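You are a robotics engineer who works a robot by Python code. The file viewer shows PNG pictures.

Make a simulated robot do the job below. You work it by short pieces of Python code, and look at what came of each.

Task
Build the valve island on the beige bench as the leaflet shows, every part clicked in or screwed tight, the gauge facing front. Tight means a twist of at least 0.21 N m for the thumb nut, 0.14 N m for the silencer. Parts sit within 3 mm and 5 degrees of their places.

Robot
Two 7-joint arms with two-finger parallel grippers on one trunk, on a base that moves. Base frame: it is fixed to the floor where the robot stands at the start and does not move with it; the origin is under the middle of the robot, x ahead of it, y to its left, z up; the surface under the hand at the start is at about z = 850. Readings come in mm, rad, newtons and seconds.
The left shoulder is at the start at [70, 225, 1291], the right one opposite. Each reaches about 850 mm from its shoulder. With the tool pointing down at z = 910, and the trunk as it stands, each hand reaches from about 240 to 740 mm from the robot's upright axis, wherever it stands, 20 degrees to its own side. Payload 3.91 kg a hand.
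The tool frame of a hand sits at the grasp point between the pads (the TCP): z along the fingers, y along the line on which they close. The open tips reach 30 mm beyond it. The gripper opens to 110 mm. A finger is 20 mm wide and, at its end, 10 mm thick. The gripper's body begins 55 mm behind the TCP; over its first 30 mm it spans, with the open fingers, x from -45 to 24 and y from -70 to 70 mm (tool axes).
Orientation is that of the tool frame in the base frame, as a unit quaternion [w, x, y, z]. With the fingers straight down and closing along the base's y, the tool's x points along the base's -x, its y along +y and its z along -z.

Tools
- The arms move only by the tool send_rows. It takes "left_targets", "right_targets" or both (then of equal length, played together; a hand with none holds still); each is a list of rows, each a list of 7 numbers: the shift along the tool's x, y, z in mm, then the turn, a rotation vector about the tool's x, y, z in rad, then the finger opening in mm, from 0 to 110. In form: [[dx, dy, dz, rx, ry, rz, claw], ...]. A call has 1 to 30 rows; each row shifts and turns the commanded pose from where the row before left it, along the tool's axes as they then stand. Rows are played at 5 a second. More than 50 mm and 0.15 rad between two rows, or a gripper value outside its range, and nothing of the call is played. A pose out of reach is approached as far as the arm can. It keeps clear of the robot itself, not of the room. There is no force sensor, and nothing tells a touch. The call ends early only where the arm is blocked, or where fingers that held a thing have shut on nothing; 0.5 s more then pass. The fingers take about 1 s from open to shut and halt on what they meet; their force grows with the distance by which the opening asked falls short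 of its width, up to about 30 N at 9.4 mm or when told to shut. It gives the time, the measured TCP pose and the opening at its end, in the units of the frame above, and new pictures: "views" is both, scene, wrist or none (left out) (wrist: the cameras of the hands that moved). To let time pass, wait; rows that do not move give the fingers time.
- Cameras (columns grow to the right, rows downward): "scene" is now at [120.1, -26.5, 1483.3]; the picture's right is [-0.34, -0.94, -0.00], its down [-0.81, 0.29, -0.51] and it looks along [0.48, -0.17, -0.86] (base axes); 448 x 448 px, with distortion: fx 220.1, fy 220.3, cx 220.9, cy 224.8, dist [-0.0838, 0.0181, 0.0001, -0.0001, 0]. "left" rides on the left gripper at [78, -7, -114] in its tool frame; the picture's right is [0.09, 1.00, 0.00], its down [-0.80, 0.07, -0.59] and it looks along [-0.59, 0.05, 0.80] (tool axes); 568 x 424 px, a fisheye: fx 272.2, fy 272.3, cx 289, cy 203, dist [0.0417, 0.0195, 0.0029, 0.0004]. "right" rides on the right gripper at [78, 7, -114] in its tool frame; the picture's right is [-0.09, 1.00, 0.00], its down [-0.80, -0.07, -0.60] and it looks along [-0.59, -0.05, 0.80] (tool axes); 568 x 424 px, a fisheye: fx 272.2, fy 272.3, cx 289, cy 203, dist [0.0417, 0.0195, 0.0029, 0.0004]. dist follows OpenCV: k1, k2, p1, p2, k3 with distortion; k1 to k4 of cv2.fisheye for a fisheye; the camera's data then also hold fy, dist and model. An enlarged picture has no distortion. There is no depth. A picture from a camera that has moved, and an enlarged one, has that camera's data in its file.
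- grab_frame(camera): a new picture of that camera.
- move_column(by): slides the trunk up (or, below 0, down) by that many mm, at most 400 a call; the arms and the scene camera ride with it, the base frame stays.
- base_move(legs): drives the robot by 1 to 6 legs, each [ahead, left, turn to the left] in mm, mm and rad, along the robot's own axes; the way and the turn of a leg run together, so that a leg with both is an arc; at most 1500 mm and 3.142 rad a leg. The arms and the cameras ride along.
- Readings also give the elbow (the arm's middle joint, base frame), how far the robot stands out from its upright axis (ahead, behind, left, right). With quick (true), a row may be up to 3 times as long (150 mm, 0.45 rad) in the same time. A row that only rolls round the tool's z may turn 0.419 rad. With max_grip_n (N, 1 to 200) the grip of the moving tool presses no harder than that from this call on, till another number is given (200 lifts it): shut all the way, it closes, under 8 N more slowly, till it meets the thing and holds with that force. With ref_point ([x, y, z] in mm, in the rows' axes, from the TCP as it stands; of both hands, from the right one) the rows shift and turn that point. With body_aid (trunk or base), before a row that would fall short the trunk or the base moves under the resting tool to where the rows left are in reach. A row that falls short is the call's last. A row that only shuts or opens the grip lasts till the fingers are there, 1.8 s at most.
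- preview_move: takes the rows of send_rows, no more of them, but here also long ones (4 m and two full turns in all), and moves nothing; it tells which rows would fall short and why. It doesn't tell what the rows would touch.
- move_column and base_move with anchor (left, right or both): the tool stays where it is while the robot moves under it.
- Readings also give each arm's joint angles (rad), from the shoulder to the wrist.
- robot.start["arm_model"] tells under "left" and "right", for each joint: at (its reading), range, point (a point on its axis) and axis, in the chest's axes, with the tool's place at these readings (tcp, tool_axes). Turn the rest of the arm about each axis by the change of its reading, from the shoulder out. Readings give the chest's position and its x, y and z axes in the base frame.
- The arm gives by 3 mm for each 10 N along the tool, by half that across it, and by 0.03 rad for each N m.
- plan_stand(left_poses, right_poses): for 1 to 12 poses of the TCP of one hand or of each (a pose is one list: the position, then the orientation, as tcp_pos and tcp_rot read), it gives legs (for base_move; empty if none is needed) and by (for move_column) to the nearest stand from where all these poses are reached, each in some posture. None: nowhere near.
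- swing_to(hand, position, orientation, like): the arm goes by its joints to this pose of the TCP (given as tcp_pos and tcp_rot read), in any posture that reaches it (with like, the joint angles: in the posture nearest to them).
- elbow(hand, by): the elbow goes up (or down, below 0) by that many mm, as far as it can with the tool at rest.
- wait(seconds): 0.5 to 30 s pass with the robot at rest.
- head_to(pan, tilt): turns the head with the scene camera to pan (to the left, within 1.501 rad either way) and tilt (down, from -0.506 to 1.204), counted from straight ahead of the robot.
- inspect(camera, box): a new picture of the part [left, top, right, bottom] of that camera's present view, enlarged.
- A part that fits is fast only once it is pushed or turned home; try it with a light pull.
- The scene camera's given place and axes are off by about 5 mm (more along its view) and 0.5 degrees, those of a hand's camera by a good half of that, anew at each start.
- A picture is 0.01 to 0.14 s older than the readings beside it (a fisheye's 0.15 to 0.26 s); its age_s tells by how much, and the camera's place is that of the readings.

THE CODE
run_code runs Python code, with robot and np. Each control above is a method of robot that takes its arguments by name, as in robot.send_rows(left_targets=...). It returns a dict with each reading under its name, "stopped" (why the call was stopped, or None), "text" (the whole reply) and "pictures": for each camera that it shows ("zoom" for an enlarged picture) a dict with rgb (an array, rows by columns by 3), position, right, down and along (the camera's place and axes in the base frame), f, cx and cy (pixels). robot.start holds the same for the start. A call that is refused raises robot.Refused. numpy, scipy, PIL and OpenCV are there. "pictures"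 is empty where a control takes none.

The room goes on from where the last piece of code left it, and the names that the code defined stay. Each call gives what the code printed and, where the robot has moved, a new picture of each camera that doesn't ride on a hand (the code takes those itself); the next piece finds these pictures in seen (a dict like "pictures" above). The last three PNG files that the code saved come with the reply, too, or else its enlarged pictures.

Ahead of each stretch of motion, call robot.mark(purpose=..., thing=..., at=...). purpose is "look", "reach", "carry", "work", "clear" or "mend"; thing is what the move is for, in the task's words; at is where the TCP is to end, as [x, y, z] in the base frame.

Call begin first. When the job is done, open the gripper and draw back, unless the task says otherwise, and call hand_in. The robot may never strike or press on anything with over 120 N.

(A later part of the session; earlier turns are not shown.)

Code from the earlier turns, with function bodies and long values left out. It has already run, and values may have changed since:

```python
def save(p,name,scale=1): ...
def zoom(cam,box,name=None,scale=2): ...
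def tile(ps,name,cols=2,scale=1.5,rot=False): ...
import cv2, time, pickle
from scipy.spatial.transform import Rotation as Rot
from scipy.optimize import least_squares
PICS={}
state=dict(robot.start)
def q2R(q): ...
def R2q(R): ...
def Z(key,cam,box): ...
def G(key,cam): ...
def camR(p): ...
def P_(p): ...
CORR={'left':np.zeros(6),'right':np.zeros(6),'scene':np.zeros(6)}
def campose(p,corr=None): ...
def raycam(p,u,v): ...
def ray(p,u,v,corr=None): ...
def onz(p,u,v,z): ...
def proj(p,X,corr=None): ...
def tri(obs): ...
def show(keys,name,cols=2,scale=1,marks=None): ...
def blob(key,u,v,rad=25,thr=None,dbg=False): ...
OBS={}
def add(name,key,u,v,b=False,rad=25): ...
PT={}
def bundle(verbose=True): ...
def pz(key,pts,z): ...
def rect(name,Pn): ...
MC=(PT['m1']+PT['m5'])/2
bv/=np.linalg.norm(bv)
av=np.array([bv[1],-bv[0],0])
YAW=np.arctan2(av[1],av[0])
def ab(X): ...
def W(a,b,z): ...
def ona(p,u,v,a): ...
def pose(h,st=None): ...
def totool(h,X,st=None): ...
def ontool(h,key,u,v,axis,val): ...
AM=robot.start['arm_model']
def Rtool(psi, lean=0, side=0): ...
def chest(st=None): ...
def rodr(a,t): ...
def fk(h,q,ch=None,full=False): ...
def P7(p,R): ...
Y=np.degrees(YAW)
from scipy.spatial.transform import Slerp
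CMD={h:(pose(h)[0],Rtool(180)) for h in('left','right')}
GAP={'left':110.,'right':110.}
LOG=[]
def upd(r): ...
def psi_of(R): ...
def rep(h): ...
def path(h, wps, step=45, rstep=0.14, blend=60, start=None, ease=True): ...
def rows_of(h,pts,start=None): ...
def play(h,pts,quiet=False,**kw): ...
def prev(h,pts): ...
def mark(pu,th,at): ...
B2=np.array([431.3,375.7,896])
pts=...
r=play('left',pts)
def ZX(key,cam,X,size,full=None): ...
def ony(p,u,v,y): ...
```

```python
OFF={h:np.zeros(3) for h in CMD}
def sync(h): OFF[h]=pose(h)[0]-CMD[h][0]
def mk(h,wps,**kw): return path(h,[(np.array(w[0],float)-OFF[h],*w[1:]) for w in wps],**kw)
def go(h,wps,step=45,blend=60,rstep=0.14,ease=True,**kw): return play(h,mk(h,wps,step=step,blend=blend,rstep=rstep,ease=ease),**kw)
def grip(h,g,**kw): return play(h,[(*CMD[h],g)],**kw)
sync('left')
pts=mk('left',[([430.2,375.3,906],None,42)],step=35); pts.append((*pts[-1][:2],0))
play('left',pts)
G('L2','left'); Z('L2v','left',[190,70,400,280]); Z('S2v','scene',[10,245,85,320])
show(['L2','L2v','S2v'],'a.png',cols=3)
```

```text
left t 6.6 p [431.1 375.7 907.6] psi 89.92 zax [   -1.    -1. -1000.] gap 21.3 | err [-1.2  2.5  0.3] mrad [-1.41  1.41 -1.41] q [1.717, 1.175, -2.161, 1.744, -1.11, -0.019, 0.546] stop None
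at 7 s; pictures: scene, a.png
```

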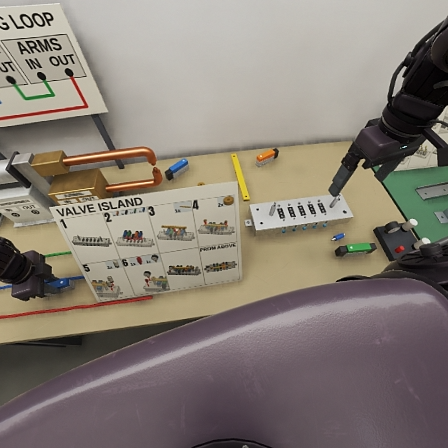

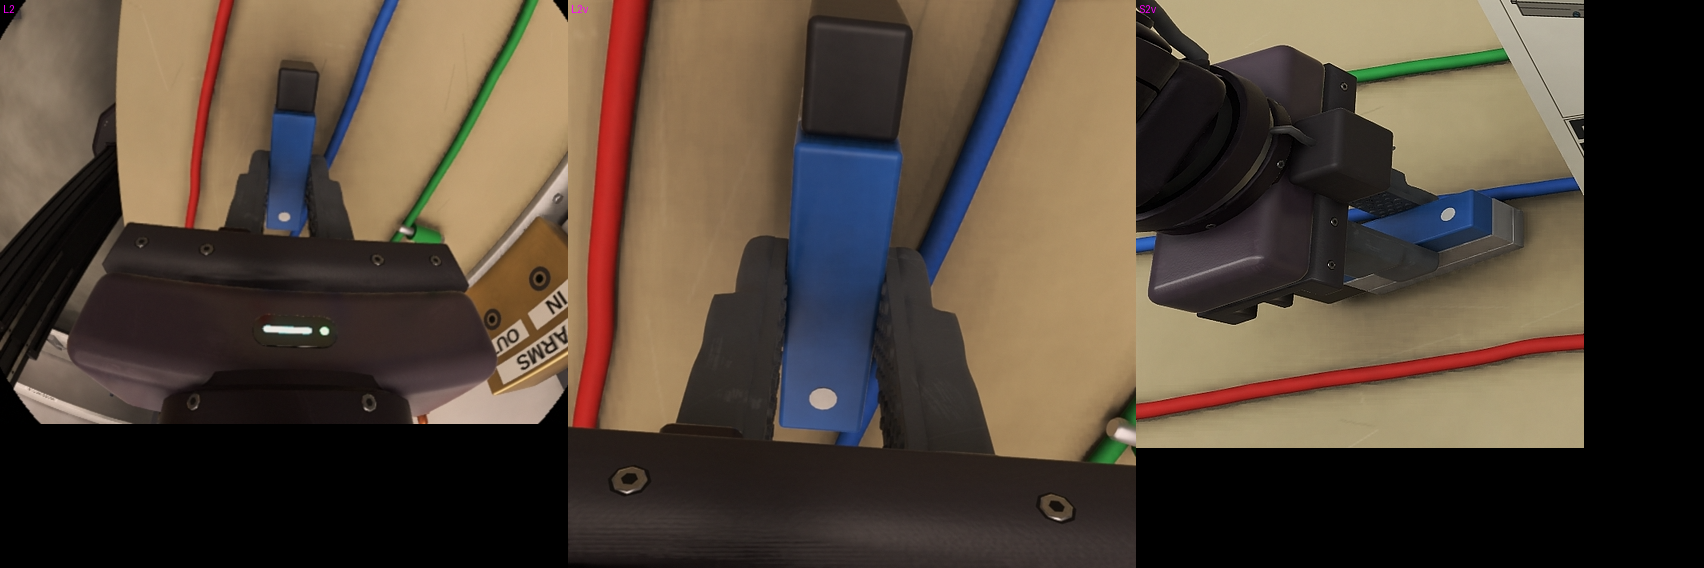

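```python
GR={'blue2':dict(state)}
def ik(h,p,R,ch,q0,ez=None,margin=0.05):
    lo,hi=np.array(AM[h]['range']).T; lo=lo+margin;hi=hi-margin; q=np.clip(np.array(q0,float),lo,hi)
    for it in range(120):
        t,Rt,pts,axs=fk(h,q,ch,True)
        e=np.r_[(p-t)/300,Rot.from_matrix(R@Rt.T).as_rotvec()]
        if np.linalg.norm(e)<1e-3: break
        J=np.r_[np.cross(axs,t-pts).T/300,axs.T]; free=np.ones(7,bool)
        for k in range(3):
            Jf=J*free; dq=Jf.T@np.linalg.solve(Jf@Jf.T+1e-3*np.eye(6),e)
            bad=((q<=lo)&(dq<0))|((q>=hi)&(dq>0))
            if not bad.any(): break
            free&=~bad
        q=np.clip(q+dq*min(1,0.25/max(1e-9,np.abs(dq).max())),lo,hi)
    return q,np.linalg.norm(e),pts
def chestat(a,b,hd,dz=0): return W(a,b,1289+dz)+6*av,Rot.from_euler('z',Y+hd,degrees=True).as_matrix()
TG={'left':[('blue1',[758,-79,906],Rtool(-66)),('blue1b',[758,-79,906],Rtool(114)),('black',[590,15,885],Rtool(-140,12)),('st1',W(0,72,946),Rtool(Y)),('st3',W(0,0,925),Rtool(Y,12)),('st5',W(0,-72,946),Rtool(Y)),('bar',[656,-292,882],Rtool(-11)),('nut1',[534,-162,882],Rtool(-11)),('orange',[692,-417,906],Rtool(-78))],
'right':[('orange',[692,-417,906],Rtool(-78)),('green',[232,-508,906],Rtool(-105)),('greenup',[232,-508,1010],Rtool(-105)),('st2',W(0,36,946),Rtool(Y)),('st4',W(0,-36,946),Rtool(Y)),('bar',[656,-292,882],Rtool(-11)),('plug',[178,-636,912],Rtool(Y)),('plugup',[178,-636,990],Rtool(Y)),('silF',[164,-707,930],Rtool(Y)),('hg',W(27,146,960),Rtool(Y)),('hsF',W(-27,-146,950),Rtool(Y))]}
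QS={'left':[1.717,1.175,-2.161,1.744,-1.11,-0.019,0],'right':[1.717,1.175,-2.161,1.744,-1.11,-0.019,0]}
QS['right']=list(state['right_joint angles'][:6])+[0]
for cand in [(-390,130,0,0),(-390,130,0,80),(-360,150,0,80)]:
    ch=chestat(*cand); print(cand)
    for h in TG:
        for n,p,R in TG[h]:
            q,e,pts=ik(h,np.array(p,float),R,ch,QS[h]); print('  ',h,n,'%.3f'%e,q,'elbow',ab(pts[3]).round(),'j5',ab(pts[4]).round())
```

```text
(-390, 130, 0, 0)
   left blue1 0.000 [ 1.53  0.15 -2.52  0.52 -0.93  0.75 -1.86] elbow [ -21.  390. 1262.] j5 [ 240.  355. 1151.]
   left blue1b 0.000 [ 1.42  0.07 -2.4   0.26 -1.11  0.74  1.05] elbow [ -23.  365. 1231.] j5 [ 251.  349. 1151.]
   left black 0.028 [ 0.82  0.96 -1.04  1.61 -1.42 -0.61  2.95] elbow [-174.  593. 1169.] j5 [  75.  457. 1136.]
   left st1 0.001 [ 1.66  0.01 -1.93  1.63 -1.21  0.07  0.05] elbow [ -19.  341. 1309.] j5 [  -5.   73. 1211.]
   left st3 0.000 [ 1.58 -0.28 -1.98  1.17 -1.22  0.38 -0.1 ] elbow [ -35.  258. 1285.] j5 [  27.   -3. 1185.]
   left st5 0.069 [ 1.41 -0.35 -1.67  1.09 -1.42 -0.12 -0.13] elbow [ -47.  235. 1243.] j5 [   5.  -44. 1211.]
   left bar 0.000 [ 1.49 -0.14 -2.26  0.64 -1.06  0.47 -0.63] elbow [ -25.  299. 1253.] j5 [ 187.  146. 1139.]
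   left nut1 0.000 [ 1.62  0.5  -2.13  1.67 -1.04 -0.01 -0.41] elbow [ -47.  487. 1292.] j5 [  69.  270. 1147.]
   left orange 0.198 [ 1.54 -0.35 -2.52  0.52 -0.8   0.71 -1.49] elbow [ -41.  243. 1264.] j5 [ 173.   86. 1158.]
   right orange 0.646 [-1.1   2.52  0.72  1.71 -0.65  0.23  0.68] elbow [ -88. -257. 1391.] j5 [  94.  -95. 1243.]
   right green 0.000 [ 0.23  1.36 -0.78  2.44 -1.37 -0.54  0.98] elbow [-287. -383. 1219.] j5 [-127. -153. 1160.]
   right greenup 0.176 [-1.1   1.76  0.92  2.46 -1.42  0.    1.11] elbow [-249. -384. 1312.] j5 [ -95. -150. 1259.]
   right st2 0.186 [-1.1   2.52  0.81  2.17 -0.88  0.06 -0.15] elbow [ -88. -256. 1392.] j5 [ -22.  -27. 1235.]
   right st4 0.034 [-1.1   2.52  0.72  2.12 -0.88  0.06 -0.23] elbow [ -88. -257. 1391.] j5 [  -8.  -46. 1216.]
   right bar 0.812 [-1.1   2.52  0.69  1.81 -0.49  0.22 -0.44] elbow [ -88. -256. 1393.] j5 [  36.  -37. 1258.]
   right plug 0.000 [ 0.72  1.94 -1.45  2.35 -0.87 -0.24 -1.23] elbow [-376. -380. 1359.] j5 [-180. -283. 1175.]
   right plugup 0.009 [ 1.48  2.09 -1.69  2.46 -1.42 -0.11 -1.21] elbow [-449. -363. 1300.] j5 [-181. -277. 1253.]
   right silF 0.000 [ 0.53  2.07 -1.32  2.22 -0.76 -0.03 -1.37] elbow [-379. -364. 1403.] j5 [-185. -340. 1195.]
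   right hg 0.437 [-1.1   2.52  0.95  2.17 -0.85  0.11 -0.09] elbow [ -88. -255. 1395.] j5 [ -21.   -8. 1267.]
   right hsF 0.000 [-0.86  2.29  0.36  2.2  -0.81  0.04 -0.5 ] elbow [-153. -313. 1410.] j5 [ -30. -145. 1215.]
(-390, 130, 0, 80)
   left blue1 0.058 [ 1.32  0.09 -2.52  0.33 -0.81  0.75 -1.83] elbow [ -41.  348. 1252.] j5 [ 226.  348. 1152.]
   left blue1b 0.055 [ 1.35  0.11 -2.52  0.4  -0.79  0.73  1.34] elbow [ -38.  354. 1259.] j5 [ 227.  349. 1152.]
   left black 0.001 [ 1.01  0.91 -1.53  1.48 -1.09 -0.5   2.95] elbow [-148.  581. 1264.] j5 [  72.  444. 1143.]
   left st1 0.001 [ 1.5  -0.04 -2.03  1.49 -1.11 -0.04 -0.03] elbow [ -21.  327. 1339.] j5 [   3.   72. 1211.]
   left st3 0.000 [ 1.4  -0.35 -2.1   0.98 -1.13  0.33 -0.18] elbow [ -48.  239. 1314.] j5 [  31.   -4. 1185.]
   left st5 0.076 [ 1.04 -0.35 -1.45  0.89 -1.42 -0.57 -0.42] elbow [ -80.  235. 1233.] j5 [  29.  -27. 1200.]
   left bar 0.021 [ 1.18 -0.34 -2.52  0.16 -0.95  0.67 -0.66] elbow [ -49.  266. 1271.] j5 [ 172.  146. 1135.]
   left nut1 0.001 [ 1.46  0.41 -2.21  1.49 -0.89 -0.05 -0.47] elbow [ -40.  463. 1327.] j5 [  72.  271. 1147.]
   left orange 0.254 [ 1.36 -0.35 -2.52  0.42 -0.74  0.6  -1.53] elbow [ -50.  243. 1296.] j5 [ 162.   97. 1172.]
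   right orange 0.790 [-1.1   2.52  0.68  1.77 -0.66  0.14  0.7 ] elbow [ -89. -260. 1468.] j5 [  80. -132. 1276.]
   right green 0.000 [ 0.34  1.29 -1.15  2.22 -1.04 -0.67  0.73] elbow [-277. -376. 1279.] j5 [-129. -166. 1155.]
   right greenup 0.034 [ 0.42  1.38 -0.89  2.46 -1.42 -0.45  1.04] elbow [-277. -384. 1310.] j5 [-121. -150. 1260.]
   right st2 0.332 [-1.1   2.52  0.59  2.17 -0.64 -0.03 -0.24] elbow [ -88. -259. 1469.] j5 [ -27.  -64. 1269.]
   right st4 0.194 [-1.1   2.52  0.48  2.11 -0.62 -0.03 -0.32] elbow [ -89. -261. 1467.] j5 [ -18.  -90. 1250.]
   right bar 0.946 [-1.1   2.52  0.74  1.95 -0.64  0.05 -0.33] elbow [ -88. -259. 1469.] j5 [  46.  -97. 1276.]
   right plug 0.000 [ 0.41  1.72 -1.39  2.16 -0.63 -0.34 -1.3 ] elbow [-325. -392. 1396.] j5 [-179. -290. 1173.]
   right plugup 0.000 [ 0.71  1.93 -1.45  2.35 -0.86 -0.25 -1.23] elbow [-374. -380. 1438.] j5 [-180. -283. 1253.]
   right silF 0.000 [ 0.39  1.85 -1.37  2.05 -0.59 -0.14 -1.41] elbow [-339. -386. 1431.] j5 [-184. -348. 1194.]
   right hg 0.558 [-1.1   2.52  0.76  2.17 -0.67  0.02 -0.16] elbow [ -88. -257. 1471.] j5 [ -23.  -35. 1303.]
   right hsF 0.000 [-1.1   2.49  0.26  2.05 -0.52 -0.05 -0.46] elbow [ -95. -271. 1463.] j5 [ -24. -148. 1215.]
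(-360, 150, 0, 80)
   left blue1 0.000 [ 1.43  0.16 -2.52  0.62 -0.77  0.62 -1.72] elbow [   5.  413. 1311.] j5 [ 240.  365. 1157.]
   left blue1b 0.000 [ 1.27  0.08 -2.14  0.25 -1.09  0.46  0.99] elbow [  -4.  385. 1272.] j5 [ 260.  364. 1163.]
   left black 0.000 [ 0.77  0.92 -1.24  1.59 -1.19 -0.66  2.95] elbow [-146.  605. 1233.] j5 [  77.  454. 1138.]
   left st1 0.000 [ 1.48 -0.1  -2.02  1.52 -1.13 -0.07  0.05] elbow [   7.  330. 1334.] j5 [   5.   72. 1211.]
   left st3 0.001 [ 1.28 -0.35 -1.91  0.95 -1.27  0.11 -0.24] elbow [ -27.  256. 1284.] j5 [  47.   -2. 1186.]
   left st5 0.110 [ 1.   -0.35 -1.46  0.98 -1.42 -0.6  -0.34] elbow [ -55.  255. 1223.] j5 [  32.  -15. 1197.]
   left bar 0.001 [ 1.31 -0.23 -2.33  0.52 -0.96  0.43 -0.58] elbow [ -13.  295. 1281.] j5 [ 188.  149. 1140.]
   left nut1 0.001 [ 1.45  0.4  -2.2   1.58 -0.9  -0.11 -0.39] elbow [  -9.  479. 1325.] j5 [  77.  273. 1147.]
   left orange 0.230 [ 1.4  -0.35 -2.52  0.53 -0.71  0.58 -1.45] elbow [ -17.  263. 1307.] j5 [ 177.  105. 1171.]
   right orange 0.709 [-1.1   2.52  0.65  1.79 -0.65  0.13  0.7 ] elbow [ -59. -241. 1467.] j5 [ 104. -116. 1268.]
   right green 0.000 [ 0.51  1.43 -1.45  2.28 -0.84 -0.65  0.64] elbow [-257. -367. 1319.] j5 [-134. -168. 1155.]
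   right greenup 0.080 [-0.58  1.32  0.07  2.46 -1.42 -0.5   0.83] elbow [-310. -364. 1299.] j5 [-113. -165. 1248.]
   right st2 0.276 [-1.1   2.52  0.55  2.22 -0.64 -0.08 -0.23] elbow [ -58. -240. 1468.] j5 [ -12.  -48. 1262.]
   right st4 0.141 [-1.1   2.52  0.42  2.16 -0.59 -0.08 -0.31] elbow [ -59. -241. 1467.] j5 [  -5.  -76. 1240.]
   right bar 0.869 [-1.1   2.52  0.72  1.97 -0.63  0.04 -0.33] elbow [ -58. -240. 1468.] j5 [  69.  -80. 1269.]
   right plug 0.000 [ 0.6   1.81 -1.66  2.16 -0.54 -0.32 -1.41] elbow [-318. -369. 1411.] j5 [-182. -289. 1173.]
   right plugup 0.001 [ 0.97  2.06 -1.73  2.35 -0.86 -0.25 -1.4 ] elbow [-392. -347. 1437.] j5 [-183. -284. 1253.]
   right silF 0.000 [ 0.47  1.91 -1.53  2.04 -0.52 -0.1  -1.5 ] elbow [-325. -362. 1443.] j5 [-185. -346. 1195.]
   right hg 0.496 [-1.1   2.52  0.73  2.22 -0.68 -0.01 -0.14] elbow [ -58. -237. 1471.] j5 [  -6.  -16. 1297.]
   right hsF 0.000 [-1.1   2.26  0.3   2.12 -0.65 -0.14 -0.61] elbow [-106. -301. 1442.] j5 [ -18. -152. 1214.]
at 7 s; pictures: none, as the robot has not moved
```

```python
SEEDS=[[1.7,0.6,-2.1,1.5,-1.0,0,0],[1.2,1.3,-1.8,2.1,-0.9,-0.3,0],[0.6,1.8,-1.5,2.2,-0.7,-0.2,0]]
def feas(h,p,R,ch,m=0.13):
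    for s in SEEDS:
        q,e,pts=ik(h,np.array(p,float),R,ch,s,margin=m)
        if e<2e-3 and q[3]>0.45: return True
    return False
T2=[('L b1','left',[758,-79,906],Rtool(-66)),('L st5','left',W(0,-72,946),Rtool(Y)),('L st5u','left',W(0,-72,1030),Rtool(Y)),('L or','left',[692,-417,906],Rtool(-78)),('R or','right',[692,-417,906],Rtool(-78)),('L tR','left',W(0,-106,990),Rtool(Y)),('R nut1','right',[534,-162,882],Rtool(Y)),
('R gr','right',[232,-508,1000],Rtool(-105)),('R st2','right',W(0,36,1020),Rtool(Y)),('R plug','right',[178,-636,980],Rtool(Y)),('R hg','right',W(27,146,1000),Rtool(Y))]
t0=time.time()
for hd in(0,-10,-20):
  for a in(-400,-350):
    for b in(40,90,140):
      for dz in(60,):
        ch=chestat(a,b,hd,dz); print(hd,a,b,dz,'fail:',[n for n,h,p,R in T2 if not feas(h,p,R,ch)])
print(time.time()-t0)
```

```text
0 -400 40 60 fail: ['L b1', 'L or', 'R or', 'R nut1', 'R gr', 'R plug']
0 -400 90 60 fail: ['L b1', 'L st5', 'L st5u', 'L or', 'R or', 'L tR', 'R nut1', 'R gr', 'R plug']
0 -400 140 60 fail: ['L b1', 'L st5', 'L st5u', 'L or', 'R or', 'L tR', 'R nut1', 'R gr']
0 -350 40 60 fail: ['L or', 'R or', 'R nut1', 'R gr', 'R plug']
0 -350 90 60 fail: ['L st5', 'L st5u', 'L or', 'R or', 'L tR', 'R nut1', 'R gr', 'R plug']
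0 -350 140 60 fail: ['L st5', 'L st5u', 'L or', 'R or', 'L tR', 'R gr']
-10 -400 40 60 fail: ['L b1', 'L or', 'R or', 'R nut1', 'R plug', 'R hg']
-10 -400 90 60 fail: ['L or', 'R or', 'R nut1', 'R gr']
-10 -400 140 60 fail: ['L st5', 'L or', 'R or', 'L tR', 'R nut1', 'R gr']
-10 -350 40 60 fail: ['R or', 'R nut1', 'R gr', 'R plug', 'R hg']
-10 -350 90 60 fail: ['L or', 'R or', 'R nut1', 'R gr', 'R plug']
-10 -350 140 60 fail: ['L st5', 'L or', 'R or', 'L tR', 'R nut1', 'R gr']
-20 -400 40 60 fail: ['R or', 'R nut1', 'R hg']
-20 -400 90 60 fail: ['L or', 'R or', 'R nut1', 'R hg']
-20 -400 140 60 fail: ['L or', 'R or', 'R nut1']
-20 -350 40 60 fail: ['R or', 'R nut1', 'R gr', 'R plug', 'R hg']
-20 -350 90 60 fail: ['R or', 'R nut1', 'R gr', 'R hg']
-20 -350 140 60 fail: ['R or', 'R nut1', 'R gr']
8.245554208755493
at 7 s; pictures: none, as the robot has not moved
```

```python
T3=[t for t in T2 if t[0] not in('R or','R nut1')]+[('L oru','left',[692,-417,1010],Rtool(-78)),('L blk','left',[590,15,882],Rtool(-50,-10)),('L blk2','left',[585,10,882],Rtool(-140,12)),('L gr','left',[232,-508,906],Rtool(-105)),('L hg','left',W(27,146,1000),Rtool(Y)),('L hp','left',W(-27,146,990),Rtool(Y)),('L tL','left',W(0,106,1020),Rtool(Y)),('R sil','right',[164,-707,1000],Rtool(Y)),('R hsF','right',W(-27,-146,990),Rtool(Y)),('L up','left',W(162,306,1215),Rtool(40))]
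for hd in(-20,-25):
  for a,b in((-385,80),(-370,100),(-355,125)):
      for dz in(0,60,120):
        ch=chestat(a,b,hd,dz); print(hd,a,b,dz,'fail:',[n for n,h,p,R in T3 if not feas(h,p,R,ch,0.1)])
```

```text
-20 -385 80 0 fail: ['R gr', 'R hg', 'L blk2', 'R sil']
-20 -385 80 60 fail: ['R hg']
-20 -385 80 120 fail: ['L or', 'R hg']
-20 -370 100 0 fail: ['R gr', 'R hg', 'L blk2']
-20 -370 100 60 fail: ['R hg']
-20 -370 100 120 fail: ['L or', 'R hg']
-20 -355 125 0 fail: ['R gr', 'L blk2', 'L gr']
-20 -355 125 60 fail: ['L gr']
-20 -355 125 120 fail: ['L or']
-25 -385 80 0 fail: ['R hg', 'L hp']
-25 -385 80 60 fail: ['R hg']
-25 -385 80 120 fail: ['R hg', 'L blk2']
-25 -370 100 0 fail: ['R gr', 'R hg', 'L hp']
-25 -370 100 60 fail: ['R hg']
-25 -370 100 120 fail: ['R hg', 'L blk2']
-25 -355 125 0 fail: ['R gr', 'R hg', 'L hp']
-25 -355 125 60 fail: ['R hg']
-25 -355 125 120 fail: ['R hg', 'L blk2']
at 7 s; pictures: none, as the robot has not moved
```

```python
mark('carry','blue valve',W(0,-72,946))
sync('left')
go('left',[([431,376,990],),([425,365,1165],Rtool(55))])
r=robot.move_column(by=55); upd(r)
d=W(-358,122,0)[:2]-np.array(state['robot x, y, heading'][:2]); th=np.radians(Y-20)-state['robot x, y, heading'][2]
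a_=-th/2-state['robot x, y, heading'][2]
v=np.array([[np.cos(a_),-np.sin(a_)],[np.sin(a_),np.cos(a_)]])@d/(np.sin(th/2)/(th/2)); print(d,v,th,state['left_tcp_pos'],state['left_finger_gap'])
ST_A=dict(state)
r=robot.base_move(legs=[[float(v[0]),float(v[1]),float(th)]]); upd(r); print(r['text']); print(ab([*state['robot x, y, heading'][:2],0]))
G('L3','left');G('R3','right');G('S3','scene'); show(['L3','R3'],'a.png')
```

```text
left t 8.7 p [ 424.9  365.9 1149.2] psi 58.05 zax [   -3.    -6. -1000.] gap 21.2 | err [ -1.3   3.4 -15.5] mrad [-6.32  3.48 53.29] q [2.683, 1.056, -2.56, 1.909, -1.466, 0.454, 0.066] stop None
[  86.91 -221.47] [ 145.81 -191.75] -0.5463358448326974 [426.9, 366.8, 1203.5] 21.2
time_s: 12.5
left_tcp_pos: [643.1, -139.3, 1204.4]
left_tcp_rot: [-0.001, 0.973, 0.229, 0.0]
left_finger_gap: 21.2
left_joint angles: [2.686, 1.052, -2.562, 1.911, -1.464, 0.452, 0.072]
left_elbow: [468.8, 101.7, 1480.1]
right_tcp_pos: [142.3, -706.0, 1238.6]
right_tcp_rot: [0.0, 0.275, 0.962, 0.002]
right_finger_gap: 109.7
right_joint angles: [0.443, 2.154, -0.119, 2.307, -1.463, 0.637, 2.176]
right_elbow: [-148.0, -638.8, 1503.5]
trunk travel left (down, up): [-842.0, 98.0]
robot x, y, heading: [88.7, -221.5, -0.553]
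stands out: [487.0, 265.0, 559.0, 559.0]
chest position: [90.9, -228.5, 1347.1]
chest axes: [[0.85, -0.5268, -0.0031], [0.5268, 0.85, 0.0007], [0.0023, -0.0023, 1.0]]
head pan, tilt: [-0.349, 1.033]
[-355.67  122.54    0.  ]
at 12 s; pictures: scene, a.png
```

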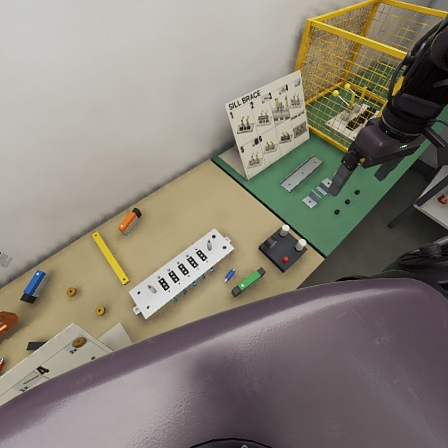

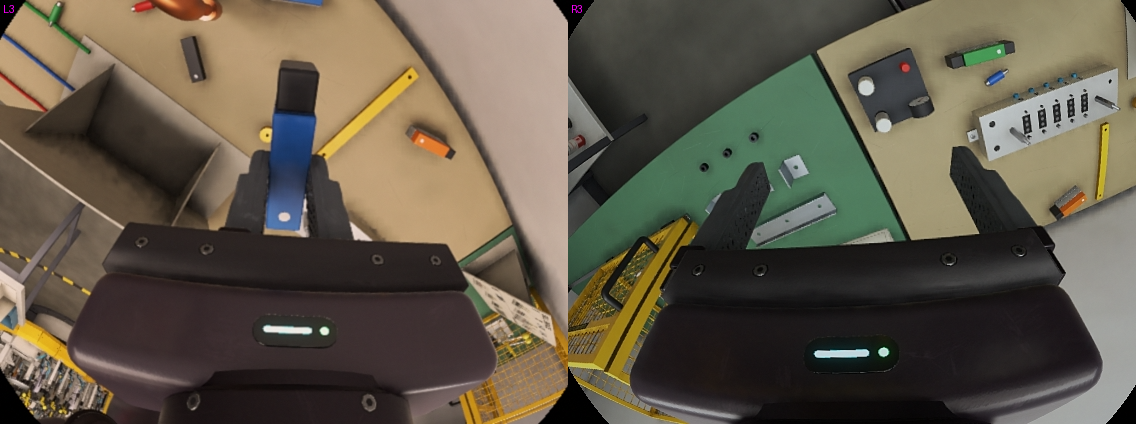

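```python
print(LOG[-3]['text'][:600])
def play(h,pts,quiet=False,**kw):
    for i in range(0,len(pts),30):
        ch=pts[i:i+30]
        r=robot.send_rows(**{h+'_targets':rows_of(h,ch)},**kw); upd(r)
        CMD[h]=(ch[-1][0],ch[-1][1]); GAP[h]=ch[-1][2]
        extra=[l for l in r['text'].split('\n') if not l.startswith(('time_s','left_','right_','trunk travel','robot x','stands out','chest ','head pan','left joints allow','right joints allow'))]
        if r['stopped'] or extra:
            print('NOTE',r['stopped'],extra); rep(h); raise RuntimeError('move ended with a note')
    if not quiet: rep(h)
    return r
def reset(h): CMD[h]=pose(h); OFF[h]=np.zeros(3)
reset('left');reset('right')
PT['m3']=W(0,0,889); PT['nut1']=np.array([534,-162.6,862]);PT['nut2']=np.array([656.5,-137,862]);PT['barF']=np.array([760.5,-311.3,860]);PT['hsB']=W(27,-146,889)
ZX('S3m1','scene',W(0,90,890),72);ZX('S3m2','scene',W(0,-90,890),72);ZX('S3gr','scene',[232,-508,885],55);ZX('S3or','scene',[692,-417,880],45);ZX('S3b1','scene',[758,-79,880],50);ZX('S3nut','scene',[590,-190,860],75)
ZX('R3m1','right',W(0,90,890),90);ZX('R3m2','right',W(0,-90,890),100);ZX('R3gr','right',[232,-508,885],90);ZX('L3or','left',[692,-417,880],72);ZX('L3blk','left',[590,15,865],72);ZX('L3bar','left',[690,-295,860],110)
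show(['S3m1','S3m2','S3gr','S3or','S3b1','S3nut'],'a.png',cols=3,marks=list(PT.values()))
show(['R3m1','R3m2','R3gr','L3or','L3blk','L3bar'],'b.png',cols=3,marks=list(PT.values()))
```

```text
time_s: 8.7
left_tcp_pos: [424.9, 365.9, 1149.2]
left_tcp_rot: [0.002, 0.874, 0.485, -0.003]
left_finger_gap: 21.2
left_joint angles: [2.683, 1.056, -2.56, 1.909, -1.466, 0.454, 0.066]
left_elbow: [156.9, 482.2, 1427.1]
left hand out of reach, approached as far as the arm can: row 8 (row 8: joint 3, 5 at its end (1 is at the shoulder); short by 15.0 mm and 0.052 rad)
right_tcp_pos: [301.0, -379.8, 1183.7]
right_tcp_rot: [-0.001, 0.0, 1.0, 0.0]
right_finger_gap: 109.7
right_joint angles: [0.442, 2.152, -0.12, 2.307, -1.463, 0.634, 2.176]
right_elbow: [18.2, -475.7, 1448.0]
left joints allow a t
at 12 s; pictures: a.png, b.png
```

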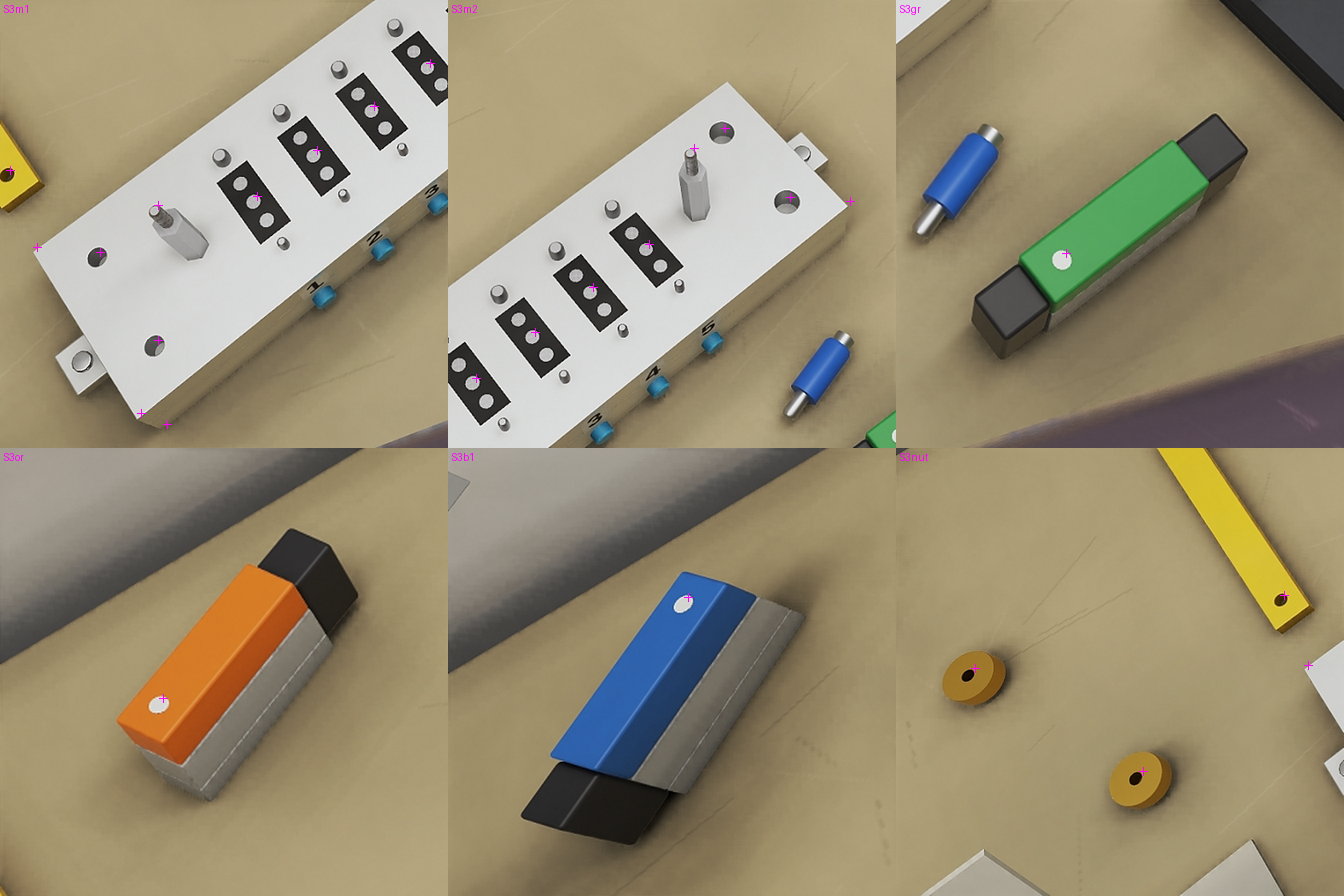

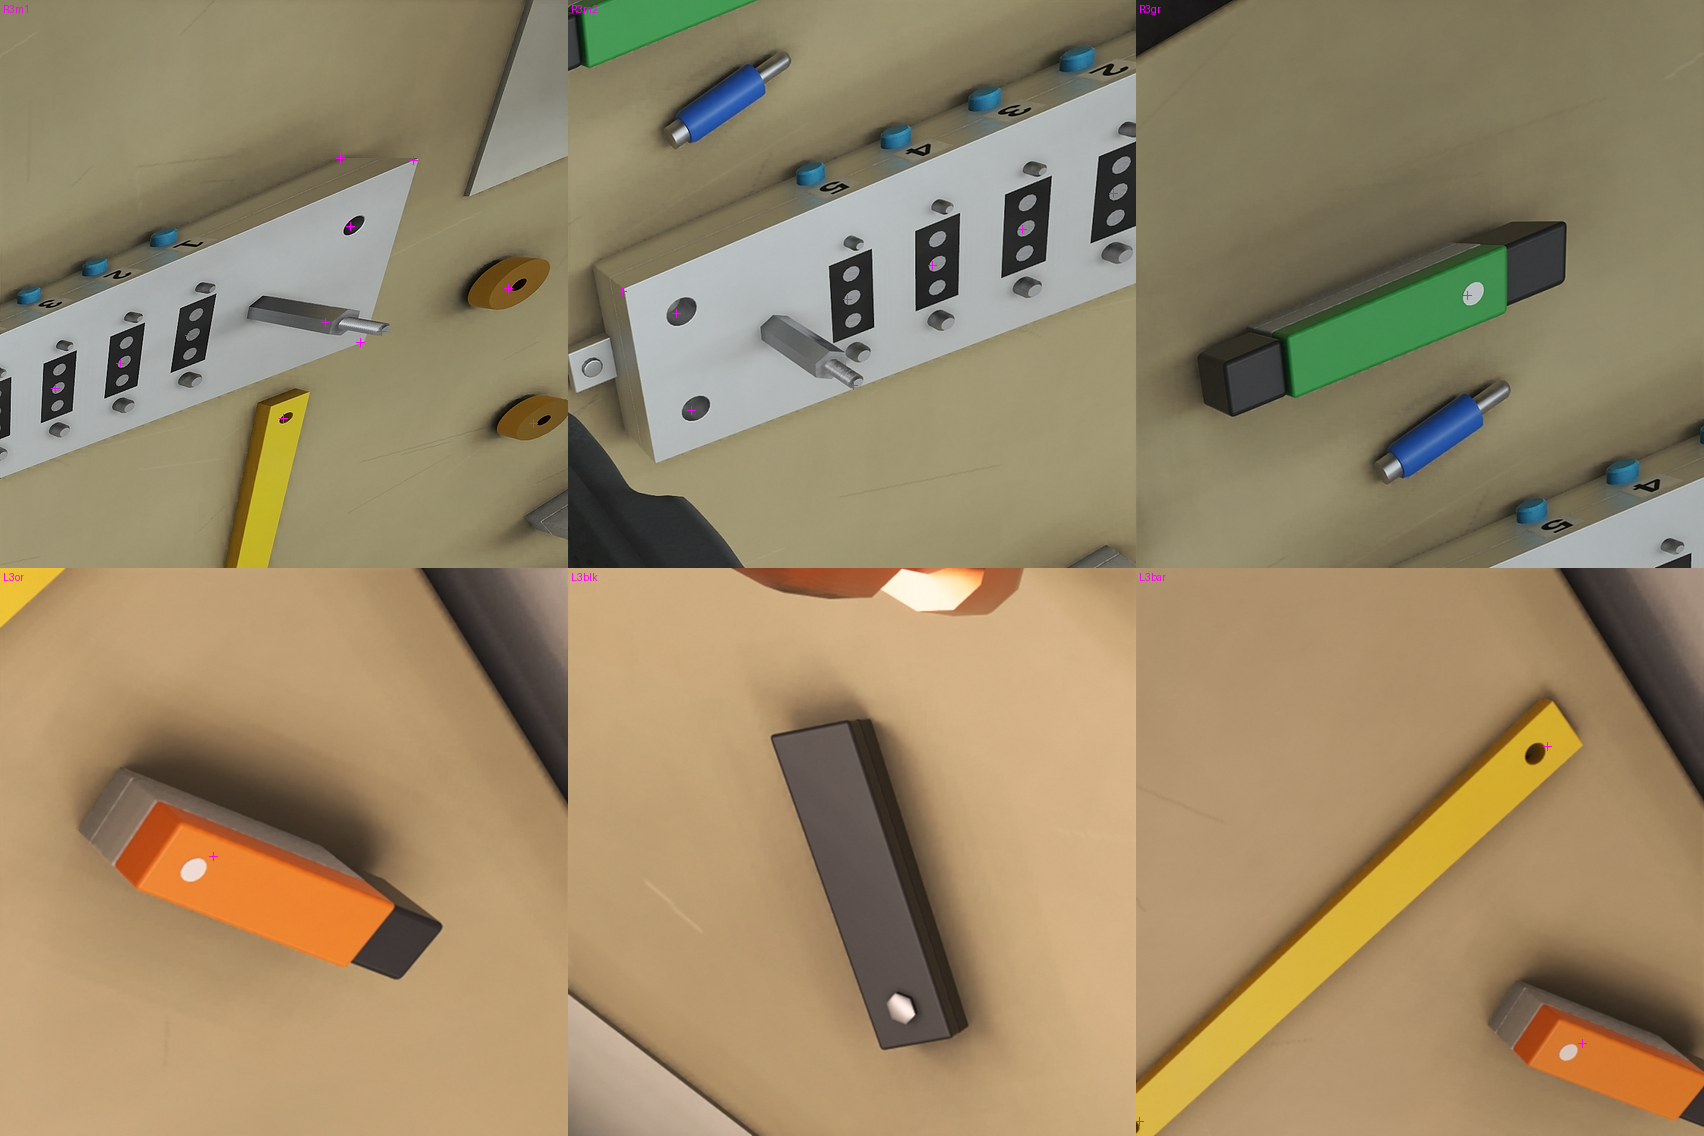

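```python
for a in [('hg','S3m1',97,257),('hp','S3m1',154.5,346),('cBL','S3m1',33,253),('cFL','S3m1',137,419),('tL','S3m1',154,211),('m1','S3m1',253,202,1,12),('m2','S3m1',313,156,1,12),('m3','S3m1',371,111,1,12),('pB1','S3m1',221,156),('pF1','S3m1',282,243),
('m3','S3m2',84,337,1,12),('m4','S3m2',141.5,293,1,12),('m5','S3m2',198,249,1,12),('hsF','S3m2',339,201.5),('hsB','S3m2',273.5,133),('cFR','S3m2',400,205),('cBR','S3m2',279,82),('tR','S3m2',242,153),('pB5','S3m2',164,207),('pF5','S3m2',231,284),
('grdot','S3gr',166,260,1),('ordot','S3or',159,257,1),('b1dot','S3b1',235,156,1),('nut1','S3nut',239,330,1,14),('nut2','S3nut',72,227,1,14),('barN','S3nut',385,152),
('hp','R3m1',353,225),('m1','R3m1',193,334,1,10),('m2','R3m1',124,361,1,10),('nut1','R3m1',519,284.5),('barN','R3m1',285.5,417),('cFL','R3m1',418,159),('tL','R3m1',384,329),
('m3','R3m2',458,228,1,14),('m4','R3m2',369,263,1,14),('m5','R3m2',284,297,1,14),('hsF','R3m2',113,311),('hsB','R3m2',127.5,408),('cBR','R3m2',88,462),('cFR','R3m2',59,290),('tR','R3m2',290,382),('pB5','R3m2',295,354),('pF5','R3m2',291,245),('grdot','R3gr',337,293,1),
('ordot','L3or',193,301,1),('barF','L3bar',399,185,1),('barF','S0bar',174,65,1),('nut1','L0nut',233.5,163.5,1),('bs','L3blk',333,440),('bs','L0blk',219,226),('bs','R0gun',65,86),('bc','L3blk',283,152),('bc','L0blk',331,456),('bc','R0gun',82,132),
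('pB1','R0m1',174,423),('pF1','R0m1',207,260),('pB5','R0m2',346,409),('pF5','R0m2',343,243),('hsB','R0m2',120.5,372),('pB1','L0man',177,329),('gun','S0gun',398,209),('gun','L0gun',64,346)]: add(*a)
def shot(k): return (PICS[k]['cam'],PICS[k]['st']['time_s'])
SHOT={}
def bundle(verbose=True):
    names=[n for n in OBS if len({shot(k) for k in OBS[n]})>=2 and n!='gun']
    X0=np.array([tri([(k,*uv) for k,uv in OBS[n].items()])[0] for n in names])
    cams=['scene','left','right']; sig=np.array([[5,5,8,.009,.009,.009],[2,2,3,.004,.004,.004],[2,2,3,.004,.004,.004]])
    shots=sorted({shot(k) for n in names for k in OBS[n]}); ns=len(shots)
    I,Cn,S,O,RR,D=map(np.array,zip(*[(i,cams.index(PICS[k]['cam']),shots.index(shot(k)),np.array(PICS[k]['position']),camR(PICS[k]),raycam(k,*uv)) for i,n in enumerate(names) for k,uv in OBS[n].items()]))
    old=np.array([shots[s][1]<12 for s in S])
    flat=[names.index(n) for n in names if n in('hg','hp','hsF','hsB','m1','m2','m3','m4','m5')]; dots=[names.index(n) for n in names if n.endswith('dot')]
    def f(x):
        C=x[:18].reshape(3,6);N=x[18:18+6*ns].reshape(-1,6);B=x[18+6*ns:21+6*ns];X=x[21+6*ns:].reshape(-1,3)
        Xw=X[I].copy(); Xw[old]=Rot.from_rotvec([0,0,B[2]]).apply(Xw[old])+[B[0],B[1],0]
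        c=C[Cn]+N[S]; v=Rot.from_rotvec(-c[:,3:]).apply(np.einsum('nji,nj->ni',RR,Xw-O)-c[:,:3]); v/=np.linalg.norm(v,axis=1)[:,None]
        return np.r_[(np.cross(v,D)/0.0004).ravel(),(C/sig).ravel(),(N/[.4,.4,.4,.001,.001,.001]).ravel(),B/[2,2,.003],(X[flat,2]-X[flat,2].mean())/0.2,(X[dots,2]-X[dots,2].mean())/0.2]
    s=least_squares(f,np.r_[np.concatenate([CORR[c] for c in cams]),np.zeros(6*ns+3),X0.ravel()],x_scale='jac',loss='soft_l1',f_scale=2)
    for j,c in enumerate(cams): CORR[c]=s.x[6*j:6*j+6]; print(c,CORR[c][:3],np.degrees(CORR[c][3:]))
    print('stand',s.x[18+6*ns:21+6*ns]*[1,1,1000],'cost',s.cost,len(I))
    for j,sh in enumerate(shots): SHOT[sh]=s.x[18+6*j:24+6*j]
    r=np.linalg.norm(s.fun[:3*len(I)].reshape(-1,3),axis=1)
    for i,n in enumerate(names):
        PT[n]=s.x[21+6*ns+3*i:24+6*ns+3*i]
    global MC,av,bv,YAW,Y
    MC=np.mean([PT['m%d'%i] for i in range(1,6)],0); bv=PT['hg']+PT['hp']-PT['hsF']-PT['hsB']+2*(PT['m1']-PT['m5']); bv[2]=0; bv/=np.linalg.norm(bv); av=np.array([bv[1],-bv[0],0]); YAW=np.arctan2(av[1],av[0]);Y=np.degrees(YAW); print(MC,Y)
    if verbose:
        for i,n in enumerate(names): print(n,PT[n],ab(PT[n]),r[I==i].round(1))
        for sh in shots: print(sh,SHOT[sh]*[1,1,1,1e3,1e3,1e3])
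bundle()
```

```text
scene [-4.08 -4.54 -4.34] [-0.22 -0.2   0.19]
left [ 0.24  0.06 -4.53] [ 0.02  0.1  -0.34]
right [ 1.29 -1.23  3.93] [ 0.19  0.19 -0.  ]
stand [-0.72 -0.43  1.28] cost 51.42487359796605 106
[ 412.55 -409.65  891.31] -11.398048993262321
hg [ 467.38 -273.    891.18] [ 26.74 144.8  891.18] [0.6 0.4 0.2 0.3]
hp [ 414.46 -262.4   891.15] [-27.23 144.73 891.15] [0.7 0.1 0.4 0.8]
cBL [ 493.81 -255.36  890.66] [ 49.17 167.3  890.66] [1.5 0.8 0.2 1.3]
cFL [ 397.16 -235.81  890.83] [-49.44 167.37 890.83] [0.8 1.1 0.9 1.6]
cFLb [ 395.66 -236.48  854.17] [-50.78 166.42 854.17] [0.7 0.4]
tL [ 433.61 -305.77  957.62] [  0.12 106.   957.62] [1.7 0.8 1.3 0.4 1.4]
m1 [ 426.73 -339.16  891.29] [ -0.03  71.9  891.29] [0.3 0.4 0.5 0.3]
m2 [ 419.56 -374.41  891.37] [ -0.1   35.93 891.37] [0.2 0.3 0.6 0.8 0.4]
m3 [ 412.64 -409.63  891.3 ] [  0.08   0.04 891.3 ] [0.3 0.1 0.4 0.4]
m4 [ 405.48 -444.88  891.29] [  0.03 -35.93 891.29] [0.4 0.4 0.8 0.2]
m5 [ 398.36 -480.18  891.31] [  0.03 -71.94 891.31] [0.5 0.3 0.8 0.4]
hsF [ 357.25 -546.23  891.21] [ -27.22 -144.82  891.21] [0.2 0.3 0.6 0.7]
cFR [ 330.94 -563.32  892.63] [ -49.64 -166.77  892.63] [0.6 1.7 2.2 2.3]
tR [ 391.5  -513.23  958.06] [  -0.17 -105.69  958.06] [0.1 0.2 1.  0.5]
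grdot [ 239.19 -480.43  897.74] [-155.96 -103.64  897.74] [0.7 0.8 1.1 0.1]
silB [ 233.67 -716.68  920.04] [-114.68 -336.33  920.04] [0.1 0.1]
plug [ 178.56 -632.65  898.96] [-185.31 -264.84  898.96] [0.8 0.4]
ordot [ 685.4  -388.88  897.69] [263.36  74.28 897.69] [0.3 0.5 0.7 0.6]
b1dot [ 765.72 -101.95  897.7 ] [285.4  371.43 897.7 ] [0.4 0.7 0.1]
barN [ 550.53 -270.44  861.01] [107.74 163.74 861.01] [0.3 0.2 0.2 0.4]
nut2 [ 652.5  -134.01  867.11] [180.74 317.63 867.11] [0.1 0.2]
b2dot [430.2  350.25 897.74] [-132.87  748.4   897.74] [0.1 0.4]
pB1 [ 453.98 -344.45  897.72] [ 27.73  72.11 897.72] [2.4 1.6 1. ]
pF1 [ 398.32 -333.52  900.48] [-29.    71.81 900.48] [2.1 1. ]
hsB [ 410.03 -556.78  891.2 ] [  26.61 -144.73  891.2 ] [0.8 0.5 0.1]
cBR [ 427.76 -583.14  890.98] [  49.19 -167.06  890.98] [0.1 0. ]
pB5 [ 425.7  -485.29  898.11] [ 27.84 -71.55 898.11] [1.4 0.7 1.6]
pF5 [ 370.9  -474.38  898.43] [-28.04 -71.68 898.43] [1.2 0.3 0.5]
nut1 [ 531.64 -159.45  867.67] [ 67.29 268.81 867.67] [0.7 0.2 0.5]
barF [ 758.4  -308.47  860.75] [319.03 167.53 860.75] [0.1 0.2]
bs [567.14  -2.19 871.95] [ 71.02 429.97 871.95] [1.  1.  1.4]
bc [623.88  32.62 867.68] [119.75 475.31 867.68] [1.8 1.4 4.7]
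('left', 0.0) [-0.07 -0.38  0.33  0.36 -0.3   0.17]
('left', 4.5) [ 0.17  0.02  0.   -0.03  0.25  0.04]
('left', 12.5) [-0.08  0.36 -0.43 -0.31  0.16 -0.53]
('right', 0.0) [ 0.12 -0.04  0.21 -0.04  0.13 -0.16]
('right', 12.5) [-0.07 -0.01 -0.15  0.23  0.06  0.15]
('scene', 0.0) [ 0.06  0.04 -0.2  -0.12  0.14 -0.33]
('scene', 12.5) [-0.09 -0.07  0.19  0.08 -0.18  0.37]
at 12 s; pictures: none, as the robot has not moved
```

```python
from scipy.ndimage import map_coordinates, gaussian_filter
def campose(p,corr=None):
    p=P_(p); c=(CORR[p['cam']]+SHOT.get((p['cam'],p['st']['time_s']),0)) if corr is None else corr
    R=camR(p); return np.array(p['position'],float)+R@c[:3], R@Rot.from_rotvec(c[3:]).as_matrix()
def smooth(p):
    p=P_(p)
    if 'sm' not in p: p['sm']=gaussian_filter(p['rgb'].astype(np.float32),(0.8,0.8,0))
    return p['sm']
def edgefind(p,uv,nrm,rng):
    im=smooth(p); ts=np.arange(-rng,rng+.01,0.25); xy=uv[:,None,:]+ts[None,:,None]*nrm[:,None,:]
    prof=np.stack([map_coordinates(im[...,c],[xy[...,1],xy[...,0]],order=1,mode='nearest') for c in range(3)],-1)
    g=np.linalg.norm(gaussian_filter(prof,(0,2,0),order=(0,1,0)),axis=2)*4
    k=g.argmax(1); return ts[k],g[np.arange(len(k)),k]
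def circ(p,X,r,e1=np.array([1.,0,0]),e2=np.array([0,1.,0]),search=10,ming=6,frac=0.8):
    p=P_(p); H,Wd=p['rgb'].shape[:2]; th=np.linspace(0,2*np.pi,40,endpoint=False)
    c=proj(p,X); uv=proj(p,X+r*(np.outer(np.cos(th),e1)+np.outer(np.sin(th),e2)))
    if uv.min()<2 or uv[:,0].max()>Wd-3 or uv[:,1].max()>H-3: return None
    t=np.roll(uv,-1,0)-np.roll(uv,1,0); n=np.c_[t[:,1],-t[:,0]]; n/=np.linalg.norm(n,axis=1)[:,None]; n*=np.sign(np.sum(n*(uv-c)))
    im=smooth(p); gs=np.arange(-search,search+1); dx,dy=np.meshgrid(gs,gs); D=np.c_[dx.ravel(),dy.ravel()]
    def samp(q): return np.stack([map_coordinates(im[...,k],[q[...,1],q[...,0]],order=1,mode='nearest') for k in range(3)],-1)
    q=uv[None]+D[:,None]; g=samp(q+1.2*n)-samp(q-1.2*n); m=np.linalg.norm(g,axis=2,keepdims=True); g=g/(m+15)
    off=D[np.linalg.norm(g.sum(1),axis=1).argmax()].astype(float); dr=0
    for it in range(3):
        d,s=edgefind(p,uv+off+dr*n,n,3); A=np.c_[n,np.ones(len(n))]; ok=s>ming
        if ok.sum()<15: return None
        for k in range(3):
            x=np.linalg.lstsq(A[ok],d[ok],rcond=None)[0]; ok=(s>ming)&(np.abs(A@x-d)<(1.5,1,0.9)[k])
            if ok.sum()<10: return None
        off+=x[:2]; dr+=x[2]
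    if ok.mean()<frac or abs(dr)>2.5: return None
    return (*(c+off),dr/np.linalg.norm(uv-c,axis=1).mean()*r,ok.mean())
ZM=891.3
for k,b in(('R0m1',72),('S3m1',72),('R0m2',-72)):
    for a in(-12,0,12):
        c=circ(k,W(a,b,ZM),3.5); print(k,a,c and (ab(onz(k,*c[:2],ZM)),np.round(c[2:],2)))
for k,a,b,r_ in(('R0m1',27,145,4.5),('R0m1',-27,145,4.5),('S3m1',27,145,4.5),('R0m2',-27,-145,6.5),('S3m2',27,-145,6.5)):
    c=circ(k,W(a,b,ZM),r_); print(k,a,c and (ab(onz(k,*c[:2],ZM)),np.round(c[2:],2)))
Z('L3v','left',[200,50,390,240])
print([ontool('left','L2v',*uv,2,10) for uv in[(227,140),(333,145),(302,431),(212,426),(255,398.5)]])
pts=mk('left',[(W(60,60,1130),Rtool(Y+10)),(W(0,-72,1030),Rtool(Y)),(W(0,-72,965),)]); print(len(pts)); prev('left',pts)
```

```text
R0m1 -12 (array([-12.38,  71.93, 891.3 ]), array([-0.05,  1.  ]))
R0m1 0 (array([ -0.42,  71.93, 891.3 ]), array([-0.04,  1.  ]))
R0m1 12 (array([ 11.55,  71.94, 891.3 ]), array([-0.05,  1.  ]))
S3m1 -12 (array([-11.85,  71.9 , 891.3 ]), array([-0.03,  1.  ]))
S3m1 0 (array([  0.13,  71.93, 891.3 ]), array([-0.03,  1.  ]))
S3m1 12 (array([ 12.12,  71.93, 891.3 ]), array([-0.06,  1.  ]))
R0m2 -12 (array([-12.12, -71.92, 891.3 ]), array([-0.04,  1.  ]))
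R0m2 0 (array([ -0.14, -71.91, 891.3 ]), array([-0.04,  1.  ]))
R0m2 12 (array([ 11.84, -71.89, 891.3 ]), array([-0.04,  1.  ]))
R0m1 27 (array([ 26.07, 144.56, 891.3 ]), array([0.12, 1.  ]))
R0m1 -27 (array([-27.69, 144.58, 891.3 ]), array([0.16, 1.  ]))
S3m1 27 (array([ 26.79, 144.74, 891.3 ]), array([0.15, 1.  ]))
R0m2 -27 (array([ -27.3 , -144.67,  891.3 ]), array([0.32, 1.  ]))
S3m2 27 (array([  26.9 , -144.52,  891.3 ]), array([0.24, 1.  ]))
[array([ 41.26, -11.75,  10.  ]), array([42.27,  8.82, 10.  ]), array([-32.38,  12.36,  10.  ]), array([-32.89, -11.21,  10.  ]), array([-22.59,  -0.85,  10.  ])]
13
every row is in reach
at 12 s; pictures: scene, 115_zoom.png
```

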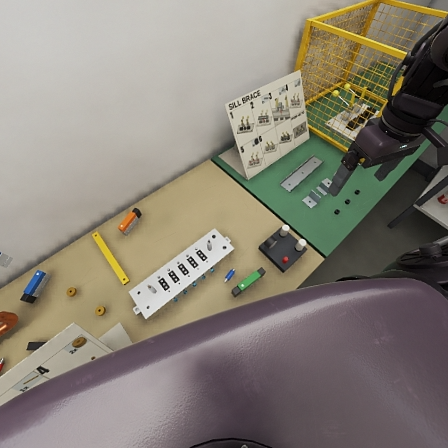

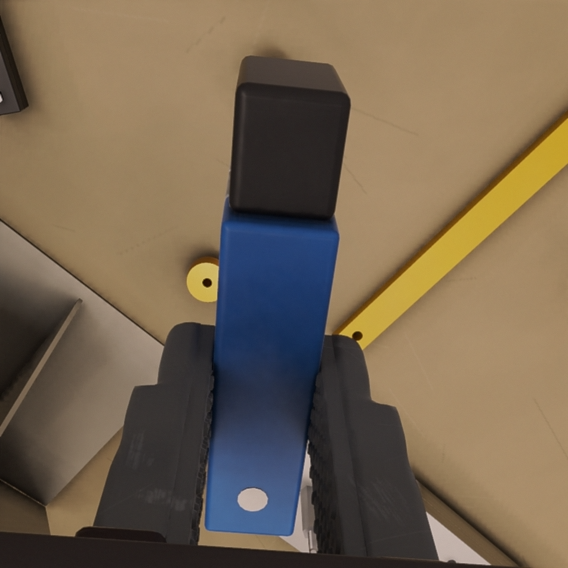

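```python
pts=mk('left',[(W(60,60,1130),Rtool(Y+10)),(W(-1.5,-72,1030),Rtool(Y)),(W(-1.5,-72,978),)])
play('left',pts)
G('L4','left');G('R4','right');G('S4','scene'); Z('L4v','left',[170,20,420,270]); ZX('S4v','scene',W(0,-72,910),72); ZX('R4v','right',W(0,-90,910),100)
show(['L4v','S4v','R4v'],'a.png',cols=3)
```

```text
left t 16.2 p [ 394.8 -479.6  978.3] psi -11.48 zax [   -0.    -4. -1000.] gap 21.2 | err [-2.05  0.34  0.3 ] mrad [-3.98  0.4  -1.4 ] q [1.812, -0.084, -2.176, 1.658, -0.929, 0.183, 0.513] stop None
at 16 s; pictures: scene, a.png
```

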